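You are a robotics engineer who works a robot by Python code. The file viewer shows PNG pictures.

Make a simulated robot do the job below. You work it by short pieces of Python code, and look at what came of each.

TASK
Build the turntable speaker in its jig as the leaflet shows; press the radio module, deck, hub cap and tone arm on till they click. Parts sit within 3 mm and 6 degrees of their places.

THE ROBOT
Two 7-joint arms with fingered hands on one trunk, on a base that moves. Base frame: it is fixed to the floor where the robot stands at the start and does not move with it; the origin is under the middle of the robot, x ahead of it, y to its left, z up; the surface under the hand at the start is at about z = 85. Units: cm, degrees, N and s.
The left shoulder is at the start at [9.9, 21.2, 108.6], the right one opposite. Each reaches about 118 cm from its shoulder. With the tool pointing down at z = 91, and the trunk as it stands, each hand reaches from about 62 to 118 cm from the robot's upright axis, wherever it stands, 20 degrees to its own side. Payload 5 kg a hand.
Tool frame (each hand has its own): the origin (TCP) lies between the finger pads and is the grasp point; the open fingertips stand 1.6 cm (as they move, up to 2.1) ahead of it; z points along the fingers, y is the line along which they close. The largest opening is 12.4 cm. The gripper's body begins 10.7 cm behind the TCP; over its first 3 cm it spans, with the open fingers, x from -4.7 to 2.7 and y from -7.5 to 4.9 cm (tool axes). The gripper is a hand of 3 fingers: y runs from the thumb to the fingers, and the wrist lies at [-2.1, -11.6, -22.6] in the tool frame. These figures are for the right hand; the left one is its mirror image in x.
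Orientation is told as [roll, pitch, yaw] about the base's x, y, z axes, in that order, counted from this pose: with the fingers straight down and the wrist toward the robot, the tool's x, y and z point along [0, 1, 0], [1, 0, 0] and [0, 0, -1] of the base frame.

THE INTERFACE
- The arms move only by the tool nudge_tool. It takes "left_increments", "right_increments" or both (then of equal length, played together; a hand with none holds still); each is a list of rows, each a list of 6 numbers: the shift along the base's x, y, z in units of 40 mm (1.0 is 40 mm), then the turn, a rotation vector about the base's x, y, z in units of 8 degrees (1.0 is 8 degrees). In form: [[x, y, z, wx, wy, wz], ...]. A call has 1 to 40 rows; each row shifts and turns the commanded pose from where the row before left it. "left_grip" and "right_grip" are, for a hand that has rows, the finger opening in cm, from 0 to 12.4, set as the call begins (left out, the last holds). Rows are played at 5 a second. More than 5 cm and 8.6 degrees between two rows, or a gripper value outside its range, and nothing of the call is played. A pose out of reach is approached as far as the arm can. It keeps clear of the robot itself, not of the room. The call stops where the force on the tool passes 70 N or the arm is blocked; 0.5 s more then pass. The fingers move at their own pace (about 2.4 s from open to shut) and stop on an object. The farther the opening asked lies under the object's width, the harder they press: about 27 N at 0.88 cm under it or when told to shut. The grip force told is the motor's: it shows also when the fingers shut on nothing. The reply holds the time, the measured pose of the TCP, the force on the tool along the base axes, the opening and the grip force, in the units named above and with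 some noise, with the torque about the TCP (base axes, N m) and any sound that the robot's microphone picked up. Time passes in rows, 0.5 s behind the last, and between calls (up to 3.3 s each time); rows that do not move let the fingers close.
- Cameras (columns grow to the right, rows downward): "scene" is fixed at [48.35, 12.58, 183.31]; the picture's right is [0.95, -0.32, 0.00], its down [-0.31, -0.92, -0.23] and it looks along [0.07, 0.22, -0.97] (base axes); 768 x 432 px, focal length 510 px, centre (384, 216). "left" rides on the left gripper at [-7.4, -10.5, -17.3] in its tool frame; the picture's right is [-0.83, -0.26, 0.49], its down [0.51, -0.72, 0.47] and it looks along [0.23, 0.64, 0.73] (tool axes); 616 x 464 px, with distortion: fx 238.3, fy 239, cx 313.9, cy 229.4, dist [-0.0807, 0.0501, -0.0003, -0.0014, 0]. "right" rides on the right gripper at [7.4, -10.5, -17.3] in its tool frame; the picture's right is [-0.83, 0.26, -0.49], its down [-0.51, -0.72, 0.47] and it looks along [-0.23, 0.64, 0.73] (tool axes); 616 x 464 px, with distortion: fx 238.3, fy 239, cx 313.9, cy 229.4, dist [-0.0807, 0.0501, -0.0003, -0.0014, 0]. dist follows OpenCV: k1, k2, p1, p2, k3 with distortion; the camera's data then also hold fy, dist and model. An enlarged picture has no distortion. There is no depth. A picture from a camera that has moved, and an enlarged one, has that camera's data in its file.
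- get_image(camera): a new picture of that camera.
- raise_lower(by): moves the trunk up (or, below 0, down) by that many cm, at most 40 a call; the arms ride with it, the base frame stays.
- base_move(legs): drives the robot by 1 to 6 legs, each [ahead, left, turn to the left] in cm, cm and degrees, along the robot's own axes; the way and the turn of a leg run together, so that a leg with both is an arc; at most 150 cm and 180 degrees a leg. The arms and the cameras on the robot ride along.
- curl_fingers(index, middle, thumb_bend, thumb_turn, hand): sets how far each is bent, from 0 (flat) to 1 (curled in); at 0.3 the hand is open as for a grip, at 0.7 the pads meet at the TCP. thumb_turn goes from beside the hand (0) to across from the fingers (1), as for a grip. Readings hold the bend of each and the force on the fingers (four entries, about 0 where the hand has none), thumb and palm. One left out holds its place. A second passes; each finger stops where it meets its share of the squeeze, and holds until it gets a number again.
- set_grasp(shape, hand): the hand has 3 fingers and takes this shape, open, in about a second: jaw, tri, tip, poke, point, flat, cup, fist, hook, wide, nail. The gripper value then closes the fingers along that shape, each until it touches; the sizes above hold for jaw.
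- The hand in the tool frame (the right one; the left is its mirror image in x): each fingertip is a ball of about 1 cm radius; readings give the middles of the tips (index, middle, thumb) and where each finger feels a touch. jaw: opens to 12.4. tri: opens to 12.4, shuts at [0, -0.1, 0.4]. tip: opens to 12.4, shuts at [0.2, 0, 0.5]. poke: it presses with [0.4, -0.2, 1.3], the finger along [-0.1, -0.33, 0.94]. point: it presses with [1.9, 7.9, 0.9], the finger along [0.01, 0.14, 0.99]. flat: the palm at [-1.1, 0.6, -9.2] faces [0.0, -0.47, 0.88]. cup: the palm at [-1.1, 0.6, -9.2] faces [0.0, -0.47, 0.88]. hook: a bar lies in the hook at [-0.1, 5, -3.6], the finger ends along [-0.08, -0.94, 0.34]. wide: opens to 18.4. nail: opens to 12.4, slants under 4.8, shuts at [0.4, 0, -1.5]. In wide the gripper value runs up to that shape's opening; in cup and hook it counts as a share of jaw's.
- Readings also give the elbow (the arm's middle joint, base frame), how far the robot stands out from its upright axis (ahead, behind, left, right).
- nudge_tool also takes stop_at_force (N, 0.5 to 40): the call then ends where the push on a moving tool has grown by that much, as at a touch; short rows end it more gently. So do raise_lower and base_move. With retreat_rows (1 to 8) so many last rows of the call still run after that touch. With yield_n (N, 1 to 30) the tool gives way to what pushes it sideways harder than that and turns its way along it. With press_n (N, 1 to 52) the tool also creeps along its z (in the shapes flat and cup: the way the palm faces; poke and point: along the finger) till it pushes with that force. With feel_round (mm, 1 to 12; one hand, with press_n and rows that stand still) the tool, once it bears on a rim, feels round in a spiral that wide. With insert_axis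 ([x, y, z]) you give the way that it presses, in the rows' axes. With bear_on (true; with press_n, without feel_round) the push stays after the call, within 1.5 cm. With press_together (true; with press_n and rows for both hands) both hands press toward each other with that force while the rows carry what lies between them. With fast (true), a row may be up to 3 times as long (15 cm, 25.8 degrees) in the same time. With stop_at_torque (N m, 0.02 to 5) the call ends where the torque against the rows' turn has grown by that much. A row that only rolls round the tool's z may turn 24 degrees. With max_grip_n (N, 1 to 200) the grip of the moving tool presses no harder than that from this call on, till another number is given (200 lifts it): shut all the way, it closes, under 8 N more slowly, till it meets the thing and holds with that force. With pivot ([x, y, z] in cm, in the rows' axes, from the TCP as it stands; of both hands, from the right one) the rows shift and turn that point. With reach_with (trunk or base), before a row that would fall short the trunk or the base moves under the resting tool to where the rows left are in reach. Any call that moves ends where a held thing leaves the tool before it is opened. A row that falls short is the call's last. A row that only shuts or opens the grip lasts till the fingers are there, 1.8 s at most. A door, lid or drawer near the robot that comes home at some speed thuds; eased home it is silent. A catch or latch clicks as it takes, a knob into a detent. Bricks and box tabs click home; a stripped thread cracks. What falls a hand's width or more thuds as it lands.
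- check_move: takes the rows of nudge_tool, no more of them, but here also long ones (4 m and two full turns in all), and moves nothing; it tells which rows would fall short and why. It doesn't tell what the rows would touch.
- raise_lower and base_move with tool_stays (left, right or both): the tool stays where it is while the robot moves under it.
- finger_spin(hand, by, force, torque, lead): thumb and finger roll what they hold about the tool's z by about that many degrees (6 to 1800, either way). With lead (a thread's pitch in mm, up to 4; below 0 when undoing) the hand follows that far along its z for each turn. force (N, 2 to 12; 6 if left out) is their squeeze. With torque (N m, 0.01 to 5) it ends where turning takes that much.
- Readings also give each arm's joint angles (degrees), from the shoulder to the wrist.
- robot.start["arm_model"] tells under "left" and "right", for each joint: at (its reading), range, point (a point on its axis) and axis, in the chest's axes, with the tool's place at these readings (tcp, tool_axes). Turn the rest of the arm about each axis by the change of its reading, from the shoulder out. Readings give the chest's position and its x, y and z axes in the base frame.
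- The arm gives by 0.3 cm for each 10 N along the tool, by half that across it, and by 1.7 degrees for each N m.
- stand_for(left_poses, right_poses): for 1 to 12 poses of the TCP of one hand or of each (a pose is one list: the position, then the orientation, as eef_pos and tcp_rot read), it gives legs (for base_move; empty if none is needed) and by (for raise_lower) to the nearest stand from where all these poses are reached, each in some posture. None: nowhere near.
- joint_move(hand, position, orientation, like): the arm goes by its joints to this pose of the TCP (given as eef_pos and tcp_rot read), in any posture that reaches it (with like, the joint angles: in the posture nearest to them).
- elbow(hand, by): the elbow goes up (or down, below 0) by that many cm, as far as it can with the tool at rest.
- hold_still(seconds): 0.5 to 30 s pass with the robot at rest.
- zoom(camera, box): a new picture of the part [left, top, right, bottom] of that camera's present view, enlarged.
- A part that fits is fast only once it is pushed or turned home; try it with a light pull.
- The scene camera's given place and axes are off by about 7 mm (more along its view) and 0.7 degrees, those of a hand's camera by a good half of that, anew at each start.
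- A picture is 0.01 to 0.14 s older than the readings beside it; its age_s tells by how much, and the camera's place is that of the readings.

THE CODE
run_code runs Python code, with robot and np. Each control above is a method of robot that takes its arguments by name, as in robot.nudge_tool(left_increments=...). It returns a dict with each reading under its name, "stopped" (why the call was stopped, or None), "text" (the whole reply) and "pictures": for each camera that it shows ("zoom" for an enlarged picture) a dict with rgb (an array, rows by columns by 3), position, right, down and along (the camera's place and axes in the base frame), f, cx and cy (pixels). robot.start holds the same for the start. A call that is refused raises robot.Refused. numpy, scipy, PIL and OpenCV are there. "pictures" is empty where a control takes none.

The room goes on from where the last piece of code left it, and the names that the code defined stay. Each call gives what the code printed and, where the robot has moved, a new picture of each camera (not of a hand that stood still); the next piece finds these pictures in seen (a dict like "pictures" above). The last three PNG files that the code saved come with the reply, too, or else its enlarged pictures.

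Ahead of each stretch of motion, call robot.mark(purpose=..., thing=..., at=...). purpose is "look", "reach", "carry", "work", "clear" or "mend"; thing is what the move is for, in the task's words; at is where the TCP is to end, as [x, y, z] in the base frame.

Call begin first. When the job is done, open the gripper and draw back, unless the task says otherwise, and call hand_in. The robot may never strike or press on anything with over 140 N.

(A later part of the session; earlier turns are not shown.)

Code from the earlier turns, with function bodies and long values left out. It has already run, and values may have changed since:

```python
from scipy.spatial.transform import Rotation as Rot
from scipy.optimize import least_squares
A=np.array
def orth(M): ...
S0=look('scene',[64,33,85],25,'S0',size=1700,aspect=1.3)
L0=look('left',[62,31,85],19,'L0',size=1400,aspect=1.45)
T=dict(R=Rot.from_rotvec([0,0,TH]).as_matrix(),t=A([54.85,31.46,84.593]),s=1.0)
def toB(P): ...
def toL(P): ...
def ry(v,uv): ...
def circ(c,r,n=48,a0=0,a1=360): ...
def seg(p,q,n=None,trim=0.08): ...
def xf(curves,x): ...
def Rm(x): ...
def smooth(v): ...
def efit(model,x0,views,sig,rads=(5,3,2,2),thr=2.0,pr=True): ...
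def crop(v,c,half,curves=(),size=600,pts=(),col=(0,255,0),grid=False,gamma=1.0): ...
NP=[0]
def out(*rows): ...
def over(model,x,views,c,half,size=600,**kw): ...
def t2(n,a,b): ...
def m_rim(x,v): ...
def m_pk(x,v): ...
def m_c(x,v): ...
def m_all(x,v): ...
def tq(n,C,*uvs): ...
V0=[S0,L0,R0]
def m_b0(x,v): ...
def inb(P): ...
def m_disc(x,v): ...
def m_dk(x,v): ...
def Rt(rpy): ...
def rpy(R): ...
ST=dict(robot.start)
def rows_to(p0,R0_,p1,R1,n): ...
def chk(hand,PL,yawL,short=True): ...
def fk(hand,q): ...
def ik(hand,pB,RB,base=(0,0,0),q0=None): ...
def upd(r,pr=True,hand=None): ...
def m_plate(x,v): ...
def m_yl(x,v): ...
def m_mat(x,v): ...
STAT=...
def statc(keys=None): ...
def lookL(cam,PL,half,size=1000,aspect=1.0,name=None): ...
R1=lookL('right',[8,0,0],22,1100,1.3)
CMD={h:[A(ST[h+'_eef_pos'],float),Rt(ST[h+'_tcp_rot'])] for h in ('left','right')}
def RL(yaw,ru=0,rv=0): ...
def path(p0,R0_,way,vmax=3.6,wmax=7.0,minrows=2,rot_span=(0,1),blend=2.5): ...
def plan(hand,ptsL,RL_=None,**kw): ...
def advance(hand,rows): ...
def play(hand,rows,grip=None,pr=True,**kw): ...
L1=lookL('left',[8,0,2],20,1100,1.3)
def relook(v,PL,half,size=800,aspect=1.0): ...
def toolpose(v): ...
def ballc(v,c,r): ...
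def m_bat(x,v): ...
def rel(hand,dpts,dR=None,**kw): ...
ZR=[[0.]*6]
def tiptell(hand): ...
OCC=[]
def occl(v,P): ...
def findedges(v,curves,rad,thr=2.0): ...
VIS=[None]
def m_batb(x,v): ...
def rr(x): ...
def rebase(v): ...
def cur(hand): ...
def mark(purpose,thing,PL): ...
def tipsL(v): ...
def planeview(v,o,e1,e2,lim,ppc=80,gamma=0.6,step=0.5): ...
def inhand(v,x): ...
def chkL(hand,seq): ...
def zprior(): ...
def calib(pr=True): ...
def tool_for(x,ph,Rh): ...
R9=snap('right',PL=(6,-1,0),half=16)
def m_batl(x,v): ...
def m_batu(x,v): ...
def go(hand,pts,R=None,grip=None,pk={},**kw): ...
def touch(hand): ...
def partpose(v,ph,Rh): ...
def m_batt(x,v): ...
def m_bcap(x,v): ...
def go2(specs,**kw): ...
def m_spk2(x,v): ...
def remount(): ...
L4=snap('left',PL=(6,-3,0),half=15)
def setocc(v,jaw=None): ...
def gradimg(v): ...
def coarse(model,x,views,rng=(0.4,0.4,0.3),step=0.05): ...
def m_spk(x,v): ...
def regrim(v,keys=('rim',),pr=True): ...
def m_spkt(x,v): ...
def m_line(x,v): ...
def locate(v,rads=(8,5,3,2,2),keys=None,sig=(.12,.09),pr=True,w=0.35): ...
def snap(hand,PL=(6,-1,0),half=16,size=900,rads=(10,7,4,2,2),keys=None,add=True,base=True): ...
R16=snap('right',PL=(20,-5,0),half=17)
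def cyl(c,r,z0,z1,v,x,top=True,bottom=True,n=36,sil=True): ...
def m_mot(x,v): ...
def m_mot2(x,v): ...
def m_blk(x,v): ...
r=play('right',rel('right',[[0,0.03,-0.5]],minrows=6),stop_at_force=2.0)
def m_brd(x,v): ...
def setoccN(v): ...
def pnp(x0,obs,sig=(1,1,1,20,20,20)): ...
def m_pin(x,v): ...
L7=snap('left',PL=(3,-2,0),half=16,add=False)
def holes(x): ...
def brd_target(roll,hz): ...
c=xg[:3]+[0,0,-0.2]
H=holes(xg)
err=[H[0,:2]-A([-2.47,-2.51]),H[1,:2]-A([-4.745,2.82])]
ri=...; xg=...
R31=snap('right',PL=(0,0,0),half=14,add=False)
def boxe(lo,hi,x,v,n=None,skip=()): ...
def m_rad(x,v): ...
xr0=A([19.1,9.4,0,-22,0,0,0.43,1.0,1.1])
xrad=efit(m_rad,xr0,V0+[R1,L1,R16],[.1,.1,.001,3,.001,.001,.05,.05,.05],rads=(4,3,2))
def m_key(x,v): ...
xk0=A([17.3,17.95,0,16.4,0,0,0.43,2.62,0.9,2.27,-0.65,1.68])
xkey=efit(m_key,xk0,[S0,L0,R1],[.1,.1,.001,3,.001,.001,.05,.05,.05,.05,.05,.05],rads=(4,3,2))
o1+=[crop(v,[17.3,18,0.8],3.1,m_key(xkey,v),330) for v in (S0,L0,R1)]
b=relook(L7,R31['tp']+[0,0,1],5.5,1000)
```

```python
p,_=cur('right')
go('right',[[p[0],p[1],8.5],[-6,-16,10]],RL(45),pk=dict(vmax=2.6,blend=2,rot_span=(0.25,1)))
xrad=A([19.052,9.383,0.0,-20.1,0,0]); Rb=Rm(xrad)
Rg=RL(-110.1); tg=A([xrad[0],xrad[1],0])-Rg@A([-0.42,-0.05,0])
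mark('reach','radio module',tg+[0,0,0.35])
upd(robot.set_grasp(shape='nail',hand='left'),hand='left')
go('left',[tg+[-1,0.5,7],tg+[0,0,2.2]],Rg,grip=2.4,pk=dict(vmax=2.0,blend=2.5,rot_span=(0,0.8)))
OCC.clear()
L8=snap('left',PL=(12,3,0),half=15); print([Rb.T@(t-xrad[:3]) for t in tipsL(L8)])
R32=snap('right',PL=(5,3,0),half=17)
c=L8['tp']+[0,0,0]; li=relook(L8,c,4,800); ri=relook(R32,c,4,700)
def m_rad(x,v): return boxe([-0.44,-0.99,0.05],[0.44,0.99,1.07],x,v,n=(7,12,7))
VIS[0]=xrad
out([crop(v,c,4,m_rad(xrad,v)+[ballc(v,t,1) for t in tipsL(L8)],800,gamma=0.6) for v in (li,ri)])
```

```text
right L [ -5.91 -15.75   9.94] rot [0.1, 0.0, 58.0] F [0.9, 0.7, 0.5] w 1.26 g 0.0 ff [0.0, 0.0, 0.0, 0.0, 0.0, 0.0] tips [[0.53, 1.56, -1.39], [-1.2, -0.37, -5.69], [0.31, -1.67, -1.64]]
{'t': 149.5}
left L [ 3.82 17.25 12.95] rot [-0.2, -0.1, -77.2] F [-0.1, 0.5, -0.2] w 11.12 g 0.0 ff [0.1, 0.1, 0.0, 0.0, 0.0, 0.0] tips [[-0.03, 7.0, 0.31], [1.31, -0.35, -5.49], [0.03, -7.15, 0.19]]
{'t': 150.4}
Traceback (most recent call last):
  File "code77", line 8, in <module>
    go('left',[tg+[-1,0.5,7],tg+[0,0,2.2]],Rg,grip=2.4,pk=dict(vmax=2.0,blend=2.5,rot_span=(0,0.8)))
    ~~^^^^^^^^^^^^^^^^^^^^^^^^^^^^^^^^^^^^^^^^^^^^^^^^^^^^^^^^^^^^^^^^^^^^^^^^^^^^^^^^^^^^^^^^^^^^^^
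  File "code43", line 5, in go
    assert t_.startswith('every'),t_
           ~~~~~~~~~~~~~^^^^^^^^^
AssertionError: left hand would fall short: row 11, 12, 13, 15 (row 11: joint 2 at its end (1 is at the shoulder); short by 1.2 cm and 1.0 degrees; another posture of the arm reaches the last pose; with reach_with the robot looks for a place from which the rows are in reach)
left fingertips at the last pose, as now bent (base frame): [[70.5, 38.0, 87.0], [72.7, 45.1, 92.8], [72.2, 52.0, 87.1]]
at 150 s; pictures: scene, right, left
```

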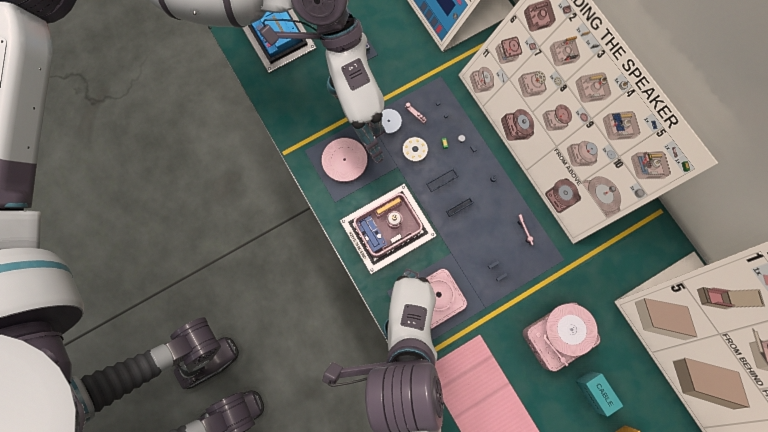

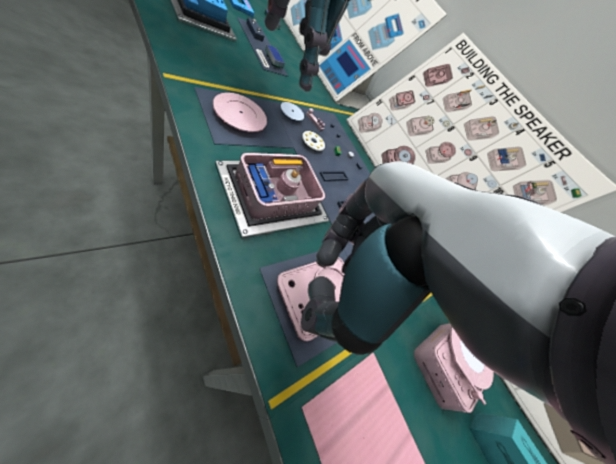

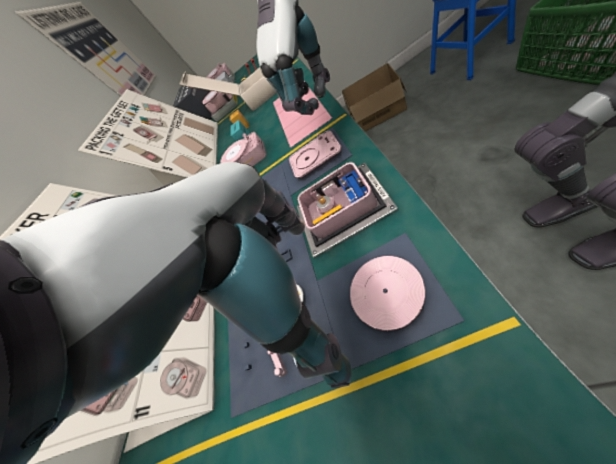

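```python
print(ST['left_joint angles'],ST['left_elbow'],toL(ST['left_elbow']))
Cp=A(ST['chest position']); Cr=orth(A(ST['chest axes']).T)
def ikall(hand,PL,RL_,q2s):
    p=Cr.T@(toB(PL)-Cp); R=Cr.T@T['R']@RL_; q=A(ST[hand+'_joint angles'],float)
    for q3 in q2s:
        def res(q):
            pp,RR,_=fk(hand,q); return np.r_[(pp-p)*3,np.degrees(Rot.from_matrix(orth(RR@R.T)).as_rotvec())*3,(q[1]-q3)]
        s=least_squares(res,q,max_nfev=40); q=s.x
        print(q.round(0),'elbow L',toL(Cr@fk(hand,q)[2][3]+Cp).round(0),round(s.cost,1))
ikall('left',tg+[0,0,1],Rg,[145,130,115,100,85])
ikall('left',cur('left')[0],cur('left')[1],[145,130,115,100,85])
ikall('left',[-3.9,1,4.5],RL(0),[145,130,115,100,85])
```

```text
[-29.4, 125.2, 69.9, 94.8, 134.8, -67.5, -58.2] [13.08, 76.68, 120.43] [-30.665  53.903  35.575]
[-54. 149.  90.  58. 127. -85. -83.] elbow L [-16.  38.  24.] 11.6
[-54. 146.  90.  64. 126. -83. -82.] elbow L [-17.  40.  24.] 161.0
[-54. 143.  90.  68. 126. -81. -81.] elbow L [-19.  43.  24.] 488.6
[-54. 140.  90.  72. 126. -79. -80.] elbow L [-20.  44.  24.] 998.9
[-54. 138.  90.  76. 126. -78. -79.] elbow L [-21.  46.  24.] 1694.8
[ -2. 145.  22.  95. 176. -55. -89.] elbow L [-32.  43.  54.] 0.0
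[-16. 130.  50.  95. 147. -61. -66.] elbow L [-32.  52.  42.] 0.0
[-44. 123.  90.  96. 125. -74. -52.] elbow L [-31.  55.  29.] 33.8
[-44. 120.  90.  99. 125. -73. -52.] elbow L [-32.  56.  29.] 241.3
[-44. 118.  90. 101. 125. -72. -52.] elbow L [-34.  58.  28.] 638.0
[-16. 145.  52. 129.  65. -62. 101.] elbow L [-26.  42.  47.] 0.0
[-50. 135.  90. 130.  57. -87.  86.] elbow L [-23.  48.  27.] 14.0
[-50. 132.  90. 131.  57. -86.  85.] elbow L [-25.  50.  26.] 174.2
[-50. 128.  90. 132.  57. -84.  83.] elbow L [-27.  52.  26.] 511.8
[-50. 125.  90. 134.  57. -82.  82.] elbow L [-29.  54.  26.] 1024.7
at 150 s; pictures: none, as the robot has not moved
```

```python
def chkL(hand,seq):
    sv=[c.copy() for c in CMD[hand]]; rows=[]
    n=40//len(seq)
    for P,R in seq:
        p0,R0_=CMD[hand]; r=rows_to(p0,R0_,toB(P),T['R']@R,n); rows+=r; advance(hand,r)
    CMD[hand]=sv; return robot.check_move(**{hand+'_increments':rows})['text'].split('\n')[0][:200]
for yw in (-105,-100,-95,-90): print(yw,chkL('left',[([19,9.4,4],RL(yw)),([19,9.4,0.3],RL(yw))]))
print('key',chkL('left',[([17.3,18,5],RL(16)),([17.3,18,0.3],RL(16)),([5,8,8],RL(8)),([-3.9,1,4],RL(0))]))
print('right radio',chkL('right',[([12,3,9],RL(70)),([19,9.4,4],RL(70)),([19,9.4,0.3],RL(70)),([12,3,9],RL(80))]))
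print('cap',chkL('left',[([22.6,8.5,4],RL(-45)),([22.6,8.5,0.3],RL(-45)),([1.7,0.4,8],RL(-45))]))
```

```text
-105 left hand would fall short: row 20 (row 20: joint 2 at its end (1 is at the shoulder); short by 0.9 cm and 1.0 degrees; another posture of the arm reaches the last pose; with reach_with the robot look
-100 every row is in reach
-95 every row is in reach
-90 every row is in reach
key every row is in reach
right radio every row is in reach
cap every row is in reach
at 153 s; pictures: scene, left
```

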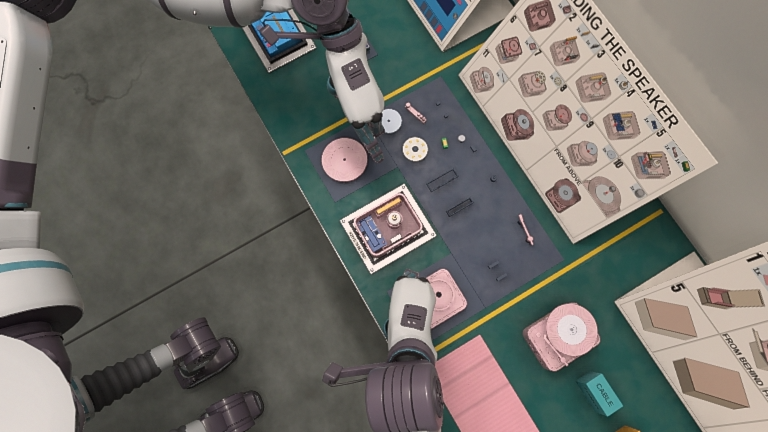

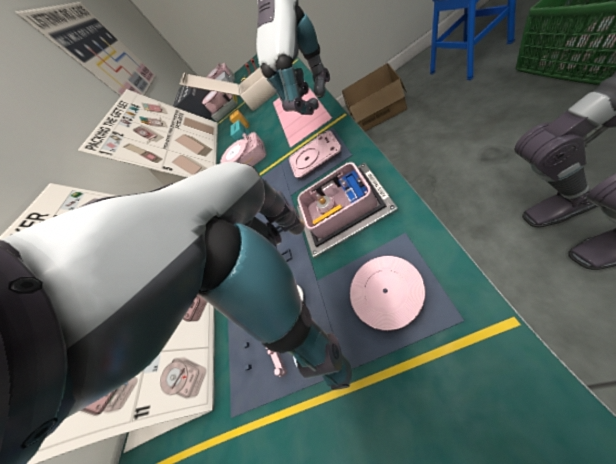

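```python
print(cur('left'),cur('right'))
print(list(STAT.keys()))
s=lookL('scene',[8,2,1],26,1000)
a=robot.get_image(camera='left')['pictures']['left']; b=robot.get_image(camera='right')['pictures']['right']
out([s],[a['rgb'],b['rgb']])
```

```text
(array([ 3.953, 17.058, 12.922]), array([[ 1.   , -0.004, -0.002],
       [-0.004, -1.   , -0.001],
       [-0.002,  0.001, -1.   ]])) (array([ -6., -16.,  10.]), array([[-0.707,  0.707, -0.   ],
       [ 0.707,  0.707,  0.   ],
       [-0.   , -0.   , -1.   ]]))
['rim', 'frame', 'plate', 'yl', 'mat', 'deck', 'platter', 'label', 'led', 'bat', 'hold', 'leaf']
at 157 s; pictures: v68.png, v69.png
```

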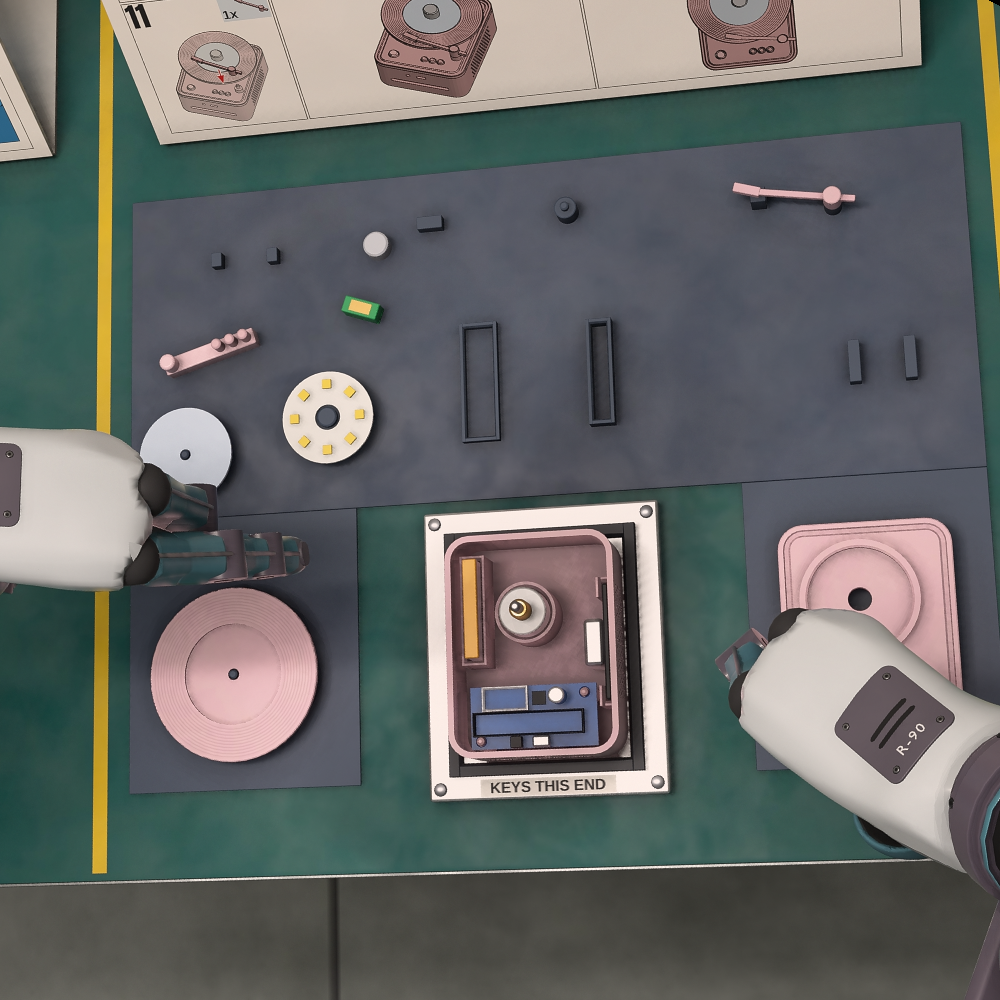

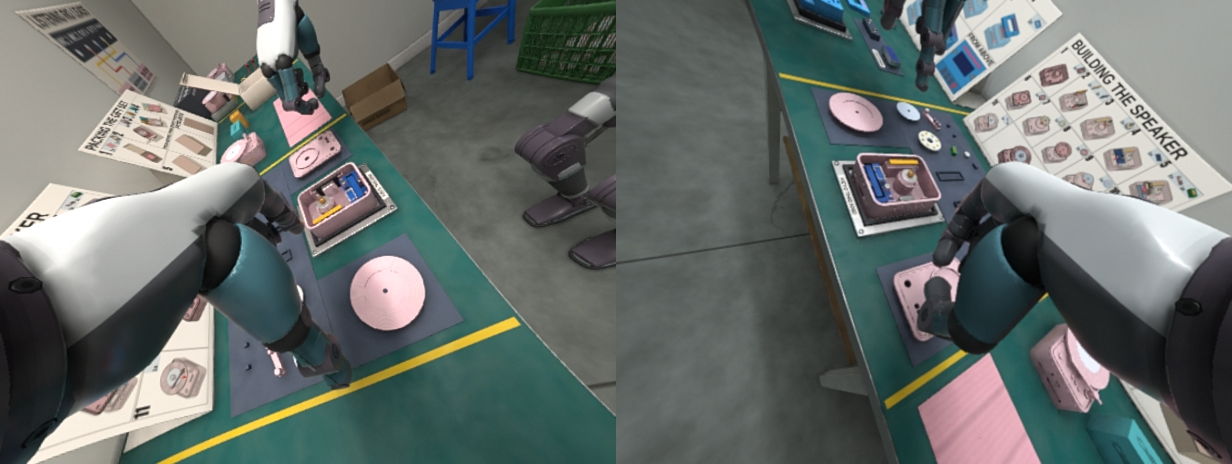

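```python
OCC.clear()
R8=snap('right',(3,0,1),16)
s1=lookL('scene',[19.05,9.38,0.5],2.2,600)
s2=lookL('scene',[-2.65,1.54,3.3],3.2,600)
r2=relook(R8,[-2.65,1.54,3.3],3.2,600)
z=robot.zoom(camera='right',box=[460,80,616,220])['pictures']['zoom']['rgb']
out([s1,s2,r2],[z])
```

```text
right locate [ 0.02 -0.03 -0.04  0.08  0.02  0.01] n 820 med 0.22 in 0.9
  tool [ -5.83 -15.77   9.97] [ 0.12  0.07 44.87] vis-cmd [ 0.17  0.23 -0.03] vis-read [ 0.14 -0.07  0.06]
at 162 s; pictures: v70.png, v71.png
```

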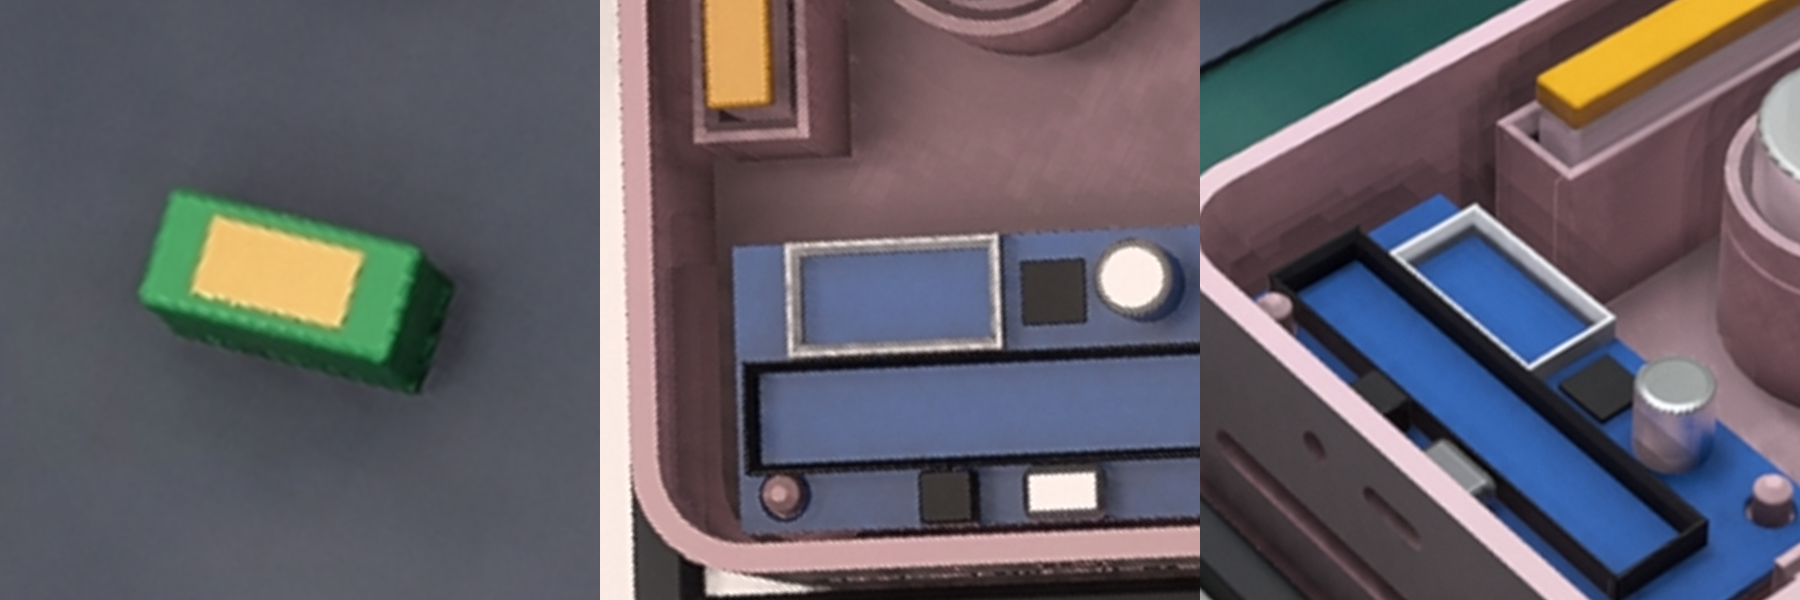

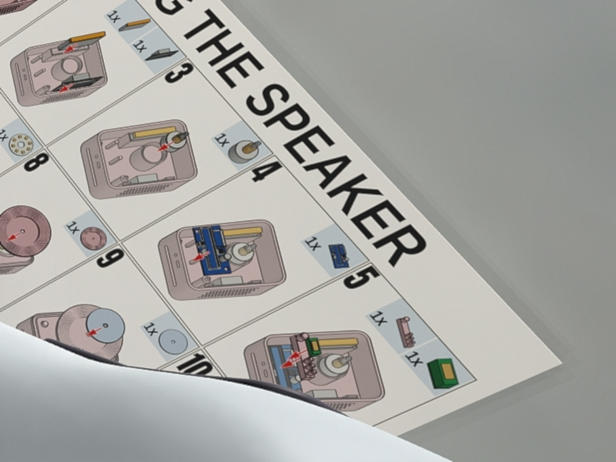

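```python
def m_rad(x,v): return boxe([-0.44,-0.99,0.05],[0.44,0.99,1.07],x,v,n=(7,12,7))
Rg=RL(-101); c=A([xrad[0],xrad[1],0])
tg=c-Rg@A([-0.42,0,0])
mark('reach','radio module',tg+[0,0,0.22])
go('left',[tg+[-1.5,0.7,6.0],tg+[0,0,1.7]],Rg,grip=2.3,pk=dict(vmax=2.6,minrows=10))
OCC.clear()
L8=snap('left',(12,3,0),16)
print(L8['tips'],[t.round(2) for t in tipsL(L8)])
l=relook(L8,c+[0,0,1.5],3.5,700); r=relook(R8,c+[0,0,1.5],4.5,700); s=lookL('scene',c+[0,0,1.5],4.5,700)
out([l,r,s])
```

```text
Traceback (most recent call last):
  File "code84", line 5, in <module>
    go('left',[tg+[-1.5,0.7,6.0],tg+[0,0,1.7]],Rg,grip=2.3,pk=dict(vmax=2.6,minrows=10))
    ~~^^^^^^^^^^^^^^^^^^^^^^^^^^^^^^^^^^^^^^^^^^^^^^^^^^^^^^^^^^^^^^^^^^^^^^^^^^^^^^^^^^
  File "code43", line 5, in go
    assert t_.startswith('every'),t_
           ~~~~~~~~~~~~~^^^^^^^^^
AssertionError: left hand would fall short: row 11 (row 11: joint 2 at its end (1 is at the shoulder); short by 1.0 cm and 1.0 degrees; another posture of the arm reaches the last pose; with reach_with the robot looks for a place from which the rows are in reach)
left fingertips at the last pose, as now bent (base frame): [[71.6, 37.9, 86.5], [72.6, 45.5, 92.5], [71.1, 52.3, 86.6]]
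at 162 s; pictures: scene
```

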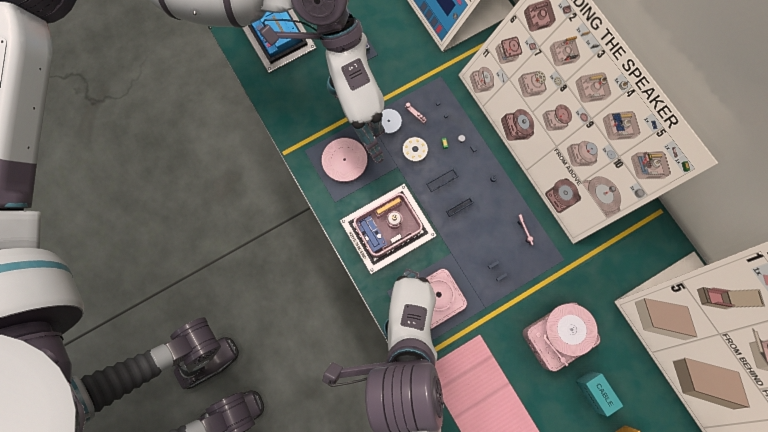

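```python
print(ST['left_joints'] if 'left_joints' in ST else [k for k in ST if k.startswith('left')])
print([j['range'] for j in robot.start['arm_model']['left']['joints']] if 'joints' in robot.start['arm_model']['left'] else robot.start['arm_model']['left'])
for yw in (-101,-100,-98,-96,-94,-90):
    Rg=RL(yw); tg=c-Rg@A([-0.42,0,0])
    rows=plan('left',[tg+[-1.5,0.7,6.0],tg+[0,0,0.1]],Rg,vmax=2.6,minrows=10)
    print(yw,robot.check_move(left_increments=rows)['text'].split('\n')[0][:170])
```

```text
['left_eef_pos', 'left_tcp_rot', 'left_wrist_force', 'left_ft_torque', 'left_width', 'left_grasp_force', 'left_shape', 'left_bend', 'left_finger forces', 'left_fingertips', 'left_joint angles', 'left_elbow', 'left_mean force', "left joints allow a turn about the tool's z of", 'left_touch']
{'at': [31.56, 76.6, 52.67, 134.62, 90.02, -104.29, 34.74], 'range': [[-66.0, 170.0], [-23.0, 147.0], [-147.0, 147.0], [2.0, 144.0], [-164.0, 164.0], [-115.0, 115.0], [-172.0, 172.0]], 'point': [[2.0, 12.79, 0.0], [2.0, 21.17, 0.0], [3.74, 35.13, -2.83], [8.2, 68.37, -5.94], [8.72, 63.52, 7.8], [8.55, 46.94, 32.83], [13.81, 46.94, 31.24]], 'axis': [[0.0, -1.0, 0.0], [0.8521, 0.0, 0.5233], [-0.1213, -0.9728, 0.1974], [0.9863, -0.1405, -0.0865], [0.0055, 0.5522, -0.8337], [-0.1652, -0.8217, -0.5454], [-0.9571, 0.0001, 0.2898]], 'slides': [False, False, False, False, False, False, False], 'tcp': [31.2, 44.8, 21.46], 'tool_axes': [[0.0001, 1.0, 0.0], [0.8074, -0.0001, 0.59], [0.59, -0.0001, -0.8074]]}
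-101 left hand would fall short: row 11 (row 11: joint 2 at its end (1 is at the shoulder); short by 0.4 cm and 0.0 degrees; another posture of the arm reaches the last pose; 
-100 every row is in reach
-98 every row is in reach
-96 every row is in reach
-94 every row is in reach
-90 every row is in reach
at 165 s; pictures: scene
```

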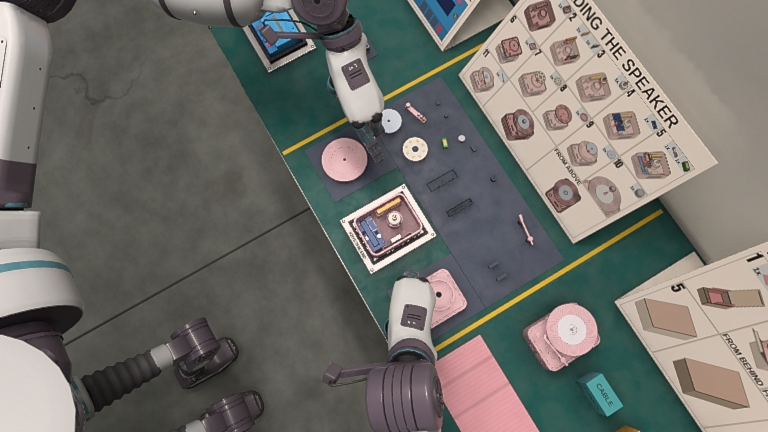

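```python
print(ST['left_joint angles'],ST['left_elbow'],ST['right_joint angles'],ST['right_elbow'])
print({k:ST[k] for k in ST if k.startswith(('chest','trunk','stands','robot'))})
Rg=RL(-110); tg=c-Rg@A([-0.42,0,0])
rows=plan('left',[tg+[-1.5,0.7,6.0],tg+[0,0,0.1]],Rg,vmax=2.6,minrows=10)
print(robot.check_move(left_increments=rows)['text'])
Rg=RL(-90)
print(chkL('left',[(tg+[0,0,1],RL(-97)),(tg+[0,0,7],RL(-97)),(A([-2.2,1.54,7]),Rg),(A([-2.2,1.54,3]),Rg)]))
```

```text
[-29.4, 125.2, 69.9, 94.8, 134.8, -67.5, -58.2] [13.08, 76.68, 120.43] [130.1, 57.5, -82.6, 125.7, 83.0, -63.6, 25.6] [37.69, -38.69, 111.35]
{'trunk travel left (down, up)': [-27.7, 28.7], 'robot x, y, heading': [-12.45, 11.65, 12.3], 'stands out': [81.4, 29.7, 67.3, 67.5], 'chest position': [-4.11, 13.55, 109.91], 'chest axes': [[0.7905, 0.1677, -0.589], [-0.2075, 0.9782, 0.0], [0.5762, 0.1223, 0.8081]]}
left hand would fall short: row 9, 10, 11, 12 (row 9: joint 2 at its end (1 is at the shoulder); short by 0.6 cm and 1.0 degrees; another posture of the arm reaches the last pose; with reach_with the robot looks for a place from which the rows are in reach)
left fingertips at the last pose, as now bent (base frame): [[70.5, 37.9, 84.9], [72.7, 45.2, 90.9], [72.2, 52.2, 85.0]]
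every row is in reach
at 167 s; pictures: scene
```

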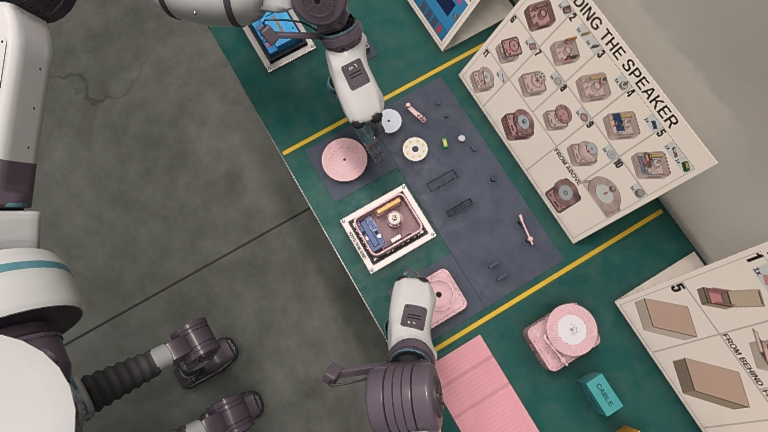

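```python
Rg=RL(-98); c=A([xrad[0],xrad[1],0])
tg=c-Rg@A([-0.42,0,0])
mark('reach','radio module',tg+[0,0,0.22])
go('left',[tg+[-1.5,0.7,6.0],tg+[0,0,1.7]],Rg,grip=2.3,pk=dict(vmax=2.6,minrows=10))
OCC.clear()
L8=snap('left',(12,3,0),16)
print(L8['tips'],[t.round(2) for t in tipsL(L8)])
l=relook(L8,c+[0,0,1.5],3.5,700); r=relook(R8,c+[0,0,1.5],4.5,700); s=lookL('scene',c+[0,0,1.5],4.5,700)
out([l,r,s])
```

```text
left L [19.46  9.48  1.64] rot [0.1, 0.1, -85.0] F [1.1, 0.1, 0.9] w 2.38 g 0.0 ff [0.0, 0.0, 0.0, 0.1, 0.1, 0.1] tips [[-0.5, 2.18, -1.44], [1.23, -0.37, -5.68], [-0.3, -2.24, -1.69]]
{'t': 169.4}
left locate [-0.15 -0.12  0.09 -0.    0.03  0.03] n 841 med 0.29 in 0.79
  tool [19.42  9.33  1.72] [  0.1    0.12 -97.94] vis-cmd [-0.05  0.01  0.02] vis-read [-0.04 -0.14  0.09]
[[-0.5   2.18 -1.44]
 [ 1.23 -0.37 -5.68]
 [-0.3  -2.24 -1.69]] [array([18.62,  7.24,  3.16]), array([20.68,  9.52,  7.4 ]), array([19.43, 11.59,  3.42])]
at 169 s; pictures: scene, left
```

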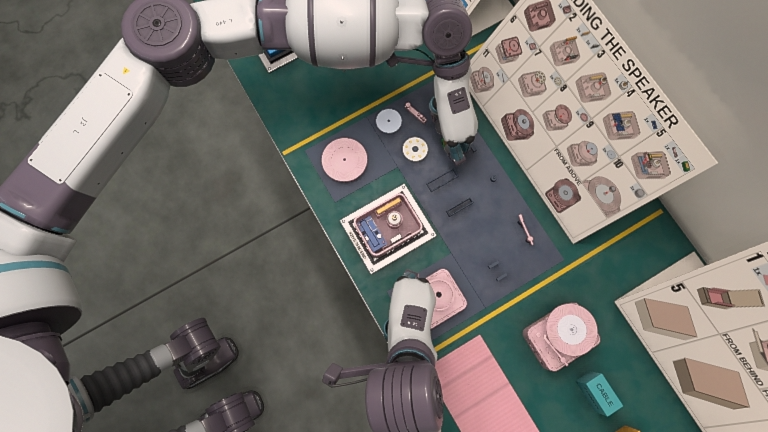

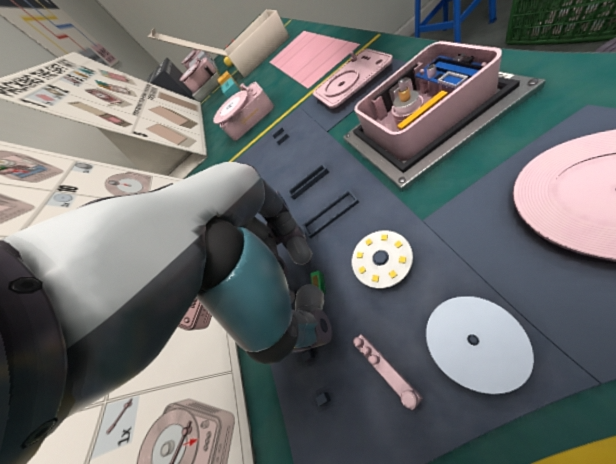

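```python
VIS[0]=xrad[:6]
l2=crop(l,c+[0,0,1.5],3.4,m_rad(A(xrad[:6]),l),700,gamma=0.7); r2=crop(r,c+[0,0,1.5],4.4,m_rad(A(xrad[:6]),r),700,gamma=0.7)
out([l2,r2,s]); print(NP)
```

```text
[73]
at 169 s; pictures: none, as the robot has not moved
```

```python
out([l2,r2],[s])
```

```text
at 169 s; pictures: v74.png, v75.png
```

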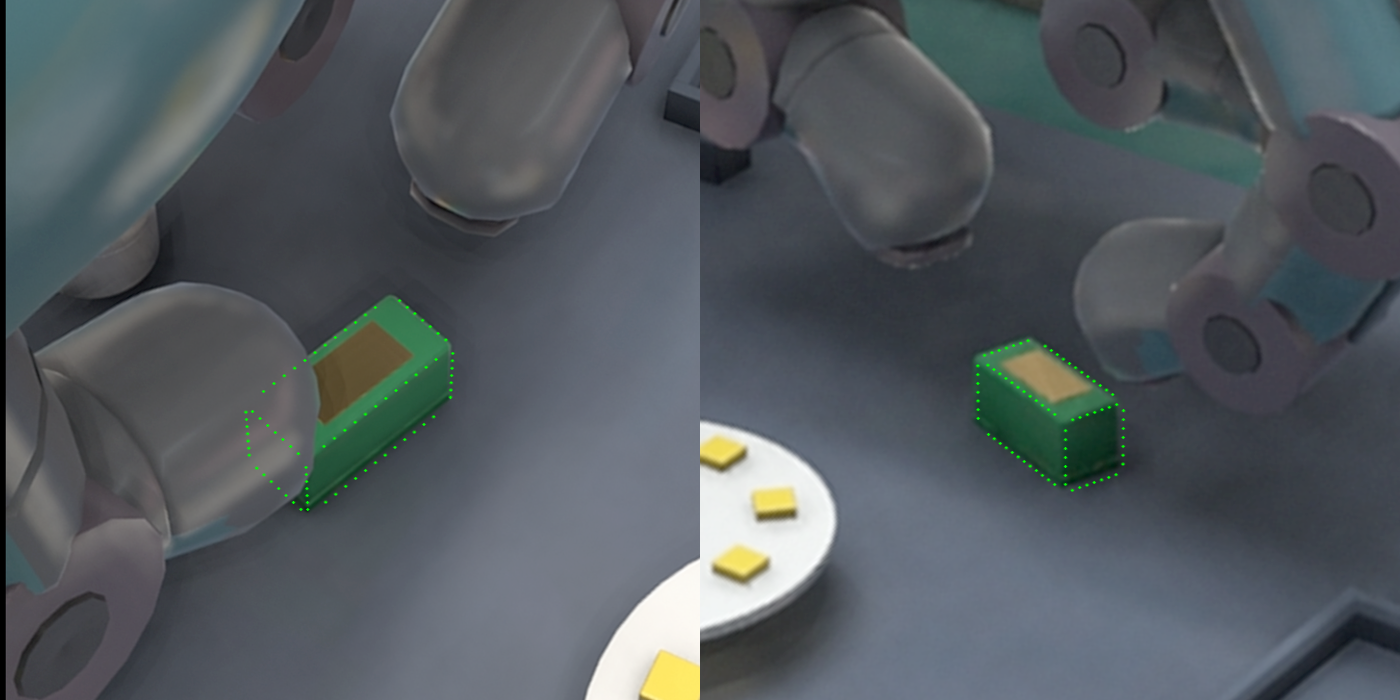

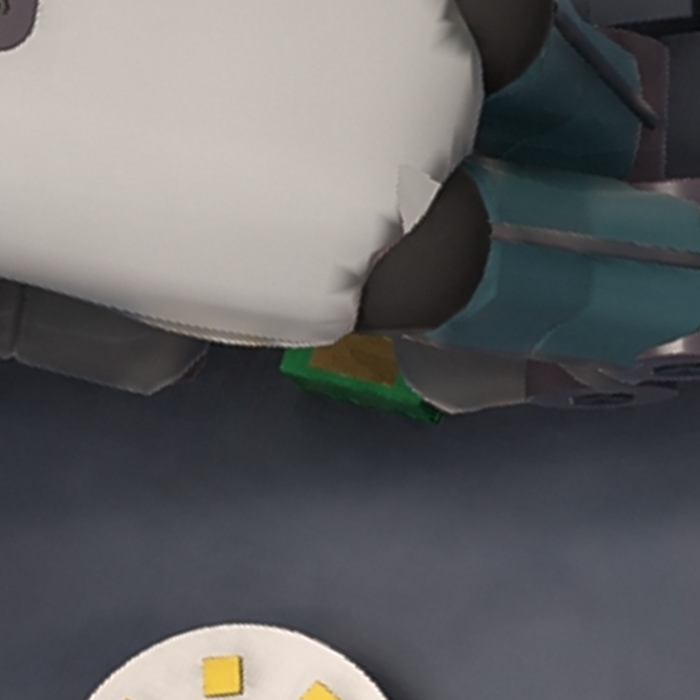

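```python
def ontool(v,uv,vt,ax,val):
    p,d=ry(v,uv); p=vt['tR'].T@(p-vt['tp']); d=vt['tR'].T@d; return p+d*(val-p[ax])/d[ax]
for y in (1.55,1.65,1.75):
    print('index',y,[ontool(l2,uv,L8,1,y).round(2) for uv in ((428,210),(472,222),(515,228),(495,235))])
for y in (-1.55,-1.65,-1.75):
    print('thumb',y,[ontool(r2,uv,L8,1,y).round(2) for uv in ((188,257),(230,248),(271,236),(190,267),(268,250))])
la=relook(L8,L8['tp']+L8['tR']@A([-0.5,1.7,-0.7]),1.3,800); ra=relook(R8,L8['tp']+L8['tR']@A([-0.3,-1.7,-0.7]),1.6,800)
out([crop(la,L8['tp']+L8['tR']@A([-0.5,1.7,-0.7]),1.25,size=800,gamma=0.55),crop(ra,L8['tp']+L8['tR']@A([-0.3,-1.7,-0.7]),1.55,size=800,gamma=0.55)])
```

```text
index 1.55 [array([-0.23,  1.55, -0.27]), array([-0.74,  1.55, -0.45]), array([-1.22,  1.55, -0.7 ]), array([-1.01,  1.55, -0.43])]
index 1.65 [array([-0.16,  1.65, -0.13]), array([-0.68,  1.65, -0.3 ]), array([-1.17,  1.65, -0.55]), array([-0.95,  1.65, -0.29])]
index 1.75 [array([-0.1 ,  1.75,  0.02]), array([-0.62,  1.75, -0.16]), array([-1.11,  1.75, -0.41]), array([-0.89,  1.75, -0.15])]
thumb -1.55 [array([-1.67, -1.55, -1.03]), array([-0.93, -1.55, -0.88]), array([-0.19, -1.55, -0.77]), array([-1.63, -1.55, -0.88]), array([-0.25, -1.55, -0.59])]
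thumb -1.65 [array([-1.57, -1.65, -0.96]), array([-0.83, -1.65, -0.8 ]), array([-0.09, -1.65, -0.69]), array([-1.54, -1.65, -0.81]), array([-0.15, -1.65, -0.51])]
thumb -1.75 [array([-1.47, -1.75, -0.89]), array([-0.73, -1.75, -0.73]), array([ 0.01, -1.75, -0.62]), array([-1.44, -1.75, -0.73]), array([-0.05, -1.75, -0.44])]
at 169 s; pictures: v76.png
```

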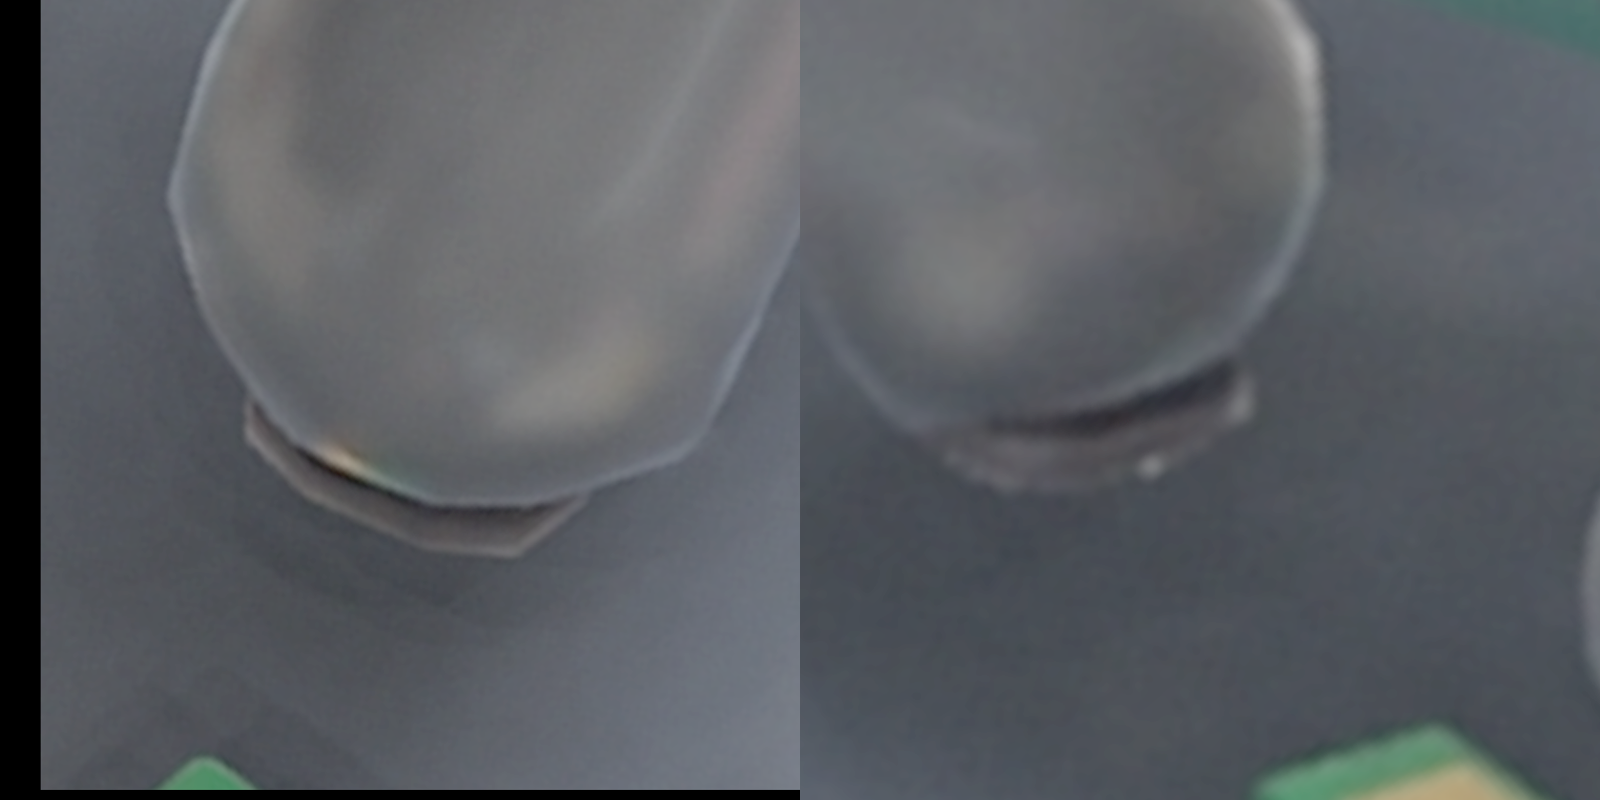

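```python
P=lambda q,v=L8: v['tp']+v['tR']@A(q,float)
sb=lookL('scene',P([-0.7,0,-0.6]),3.2,1000)
rb=relook(R8,P([-0.7,0,-0.6]),3.2,1000)
cv_=[A([P([x,y,z]) for x in np.linspace(-1.2,-0.2,6)]) for y,z in ((1.55,-0.45),(-1.7,-0.65))]
sb2=crop(sb,P([-0.7,0,-0.6]),3.1,cv_,900,gamma=0.55); rb2=crop(rb,P([-0.7,0,-0.6]),3.1,cv_,900,gamma=0.55)
out([sb2,rb2])
```

```text
at 169 s; pictures: v77.png
```

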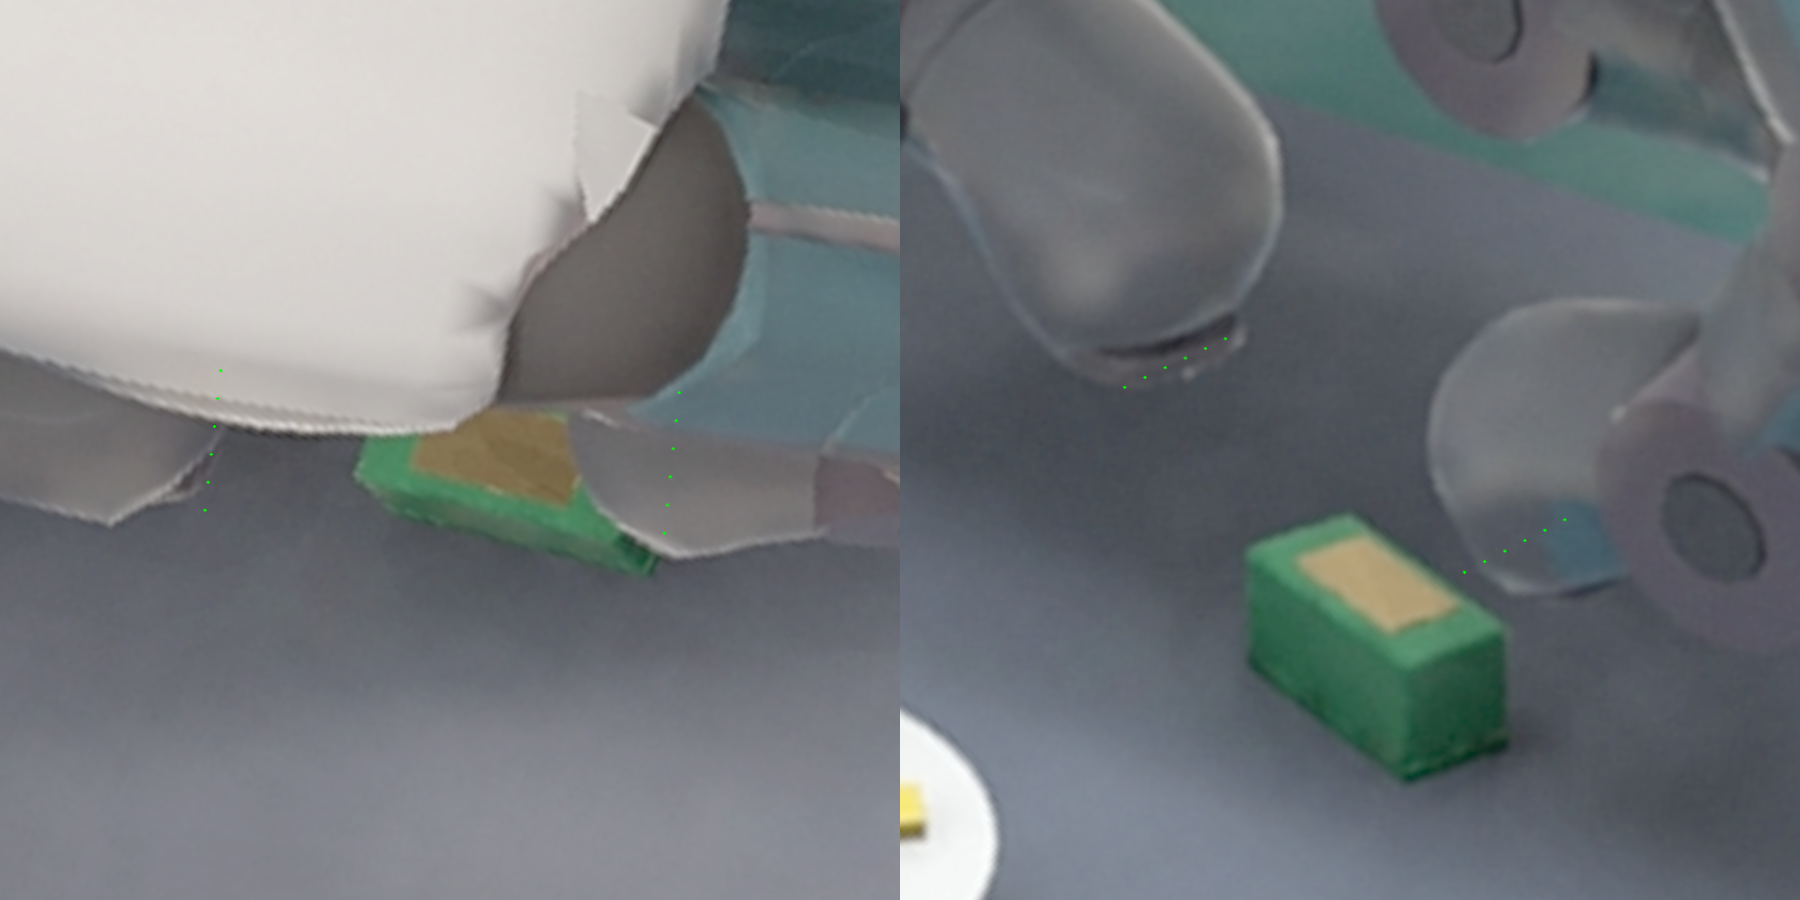

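```python
tg=c-Rg@A([-0.6,-0.05,0])+[0,0,0.2]
mark('reach','radio module',tg)
go('left',[tg],Rg,pk=dict(vmax=0.7,minrows=4),stop_at_force=4)
play('left',[ZR]*6,grip=0,max_grip_n=5); touch('left')
OCC.clear()
L9=snap('left',(12,3,0),16); R9=snap('right',(8,2,1),16)
l=relook(L9,c+[0,0,1.0],2.2,800); r=relook(R9,c+[0,0,1.0],2.6,800)
VIS[0]=xrad[:6]
out([crop(l,c+[0,0,1.0],2.1,m_rad(A(xrad[:6]),l),800,gamma=0.65),crop(r,c+[0,0,1.0],2.5,m_rad(A(xrad[:6]),r),800,gamma=0.65)])
```

```text
left L [19.64  9.64  0.38] rot [0.1, 0.1, -85.0] F [0.1, 0.7, 0.5] w 2.29 g 0.1 ff [0.0, 0.1, 0.0, 0.1, 0.1, 0.1] tips [[-0.5, 2.18, -1.44], [1.23, -0.37, -5.68], [-0.3, -2.25, -1.62]]
{'t': 170.6}
Traceback (most recent call last):
  File "code92", line 4, in <module>
    play('left',[ZR]*6,grip=0,max_grip_n=5); touch('left')
    ~~~~^^^^^^^^^^^^^^^^^^^^^^^^^^^^^^^^^^^
  File "code22", line 65, in play
    r=upd(robot.nudge_tool(**a,**kw),hand=hand,pr=pr)
          ~~~~~~~~~~~~~~~~^^^^^^^^^^
Refused: a row must be a list of 6 entries
at 171 s; pictures: scene, left
```

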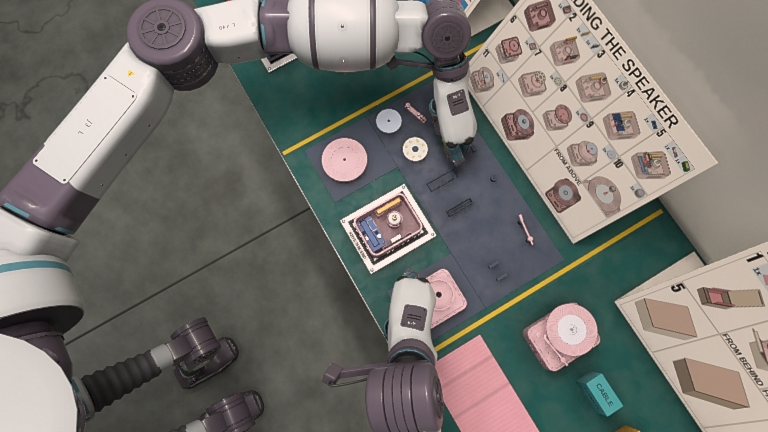

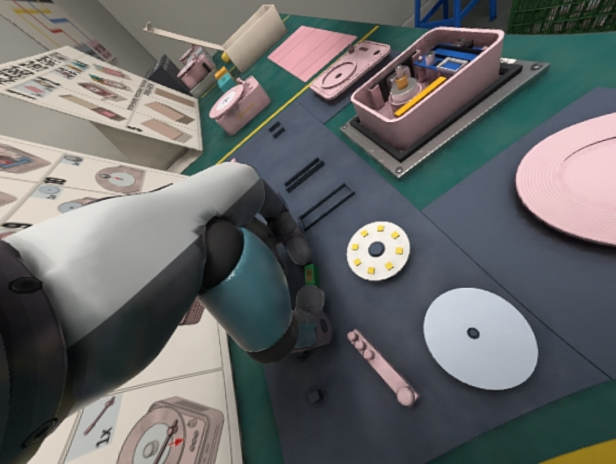

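```python
print(ZR)
OCC.clear()
L9=snap('left',(12,3,0),16); R9=snap('right',(8,2,1),16)
l=relook(L9,c+[0,0,1.0],2.2,800); r=relook(R9,c+[0,0,1.0],2.6,800)
VIS[0]=xrad[:6]
out([crop(l,c+[0,0,1.0],2.1,m_rad(A(xrad[:6]),l),800,gamma=0.65),crop(r,c+[0,0,1.0],2.5,m_rad(A(xrad[:6]),r),800,gamma=0.65)])
```

```text
[[0.0, 0.0, 0.0, 0.0, 0.0, 0.0]]
left locate [-0.12 -0.06  0.04  0.02 -0.04  0.01] n 835 med 0.25 in 0.78
  tool [19.56  9.5   0.5 ] [  0.08   0.08 -97.94] vis-cmd [-0.08  0.25  0.3 ] vis-read [-0.08 -0.15  0.11]
right locate [ 0.1  -0.06  0.01 -0.06  0.01  0.02] n 758 med 0.25 in 0.88
  tool [ -5.86 -15.81   9.97] [ 0.07  0.03 44.84] vis-cmd [-0.03 -0.03  0.01] vis-read [ 0.23  0.03 -0.04]
at 171 s; pictures: v78.png
```

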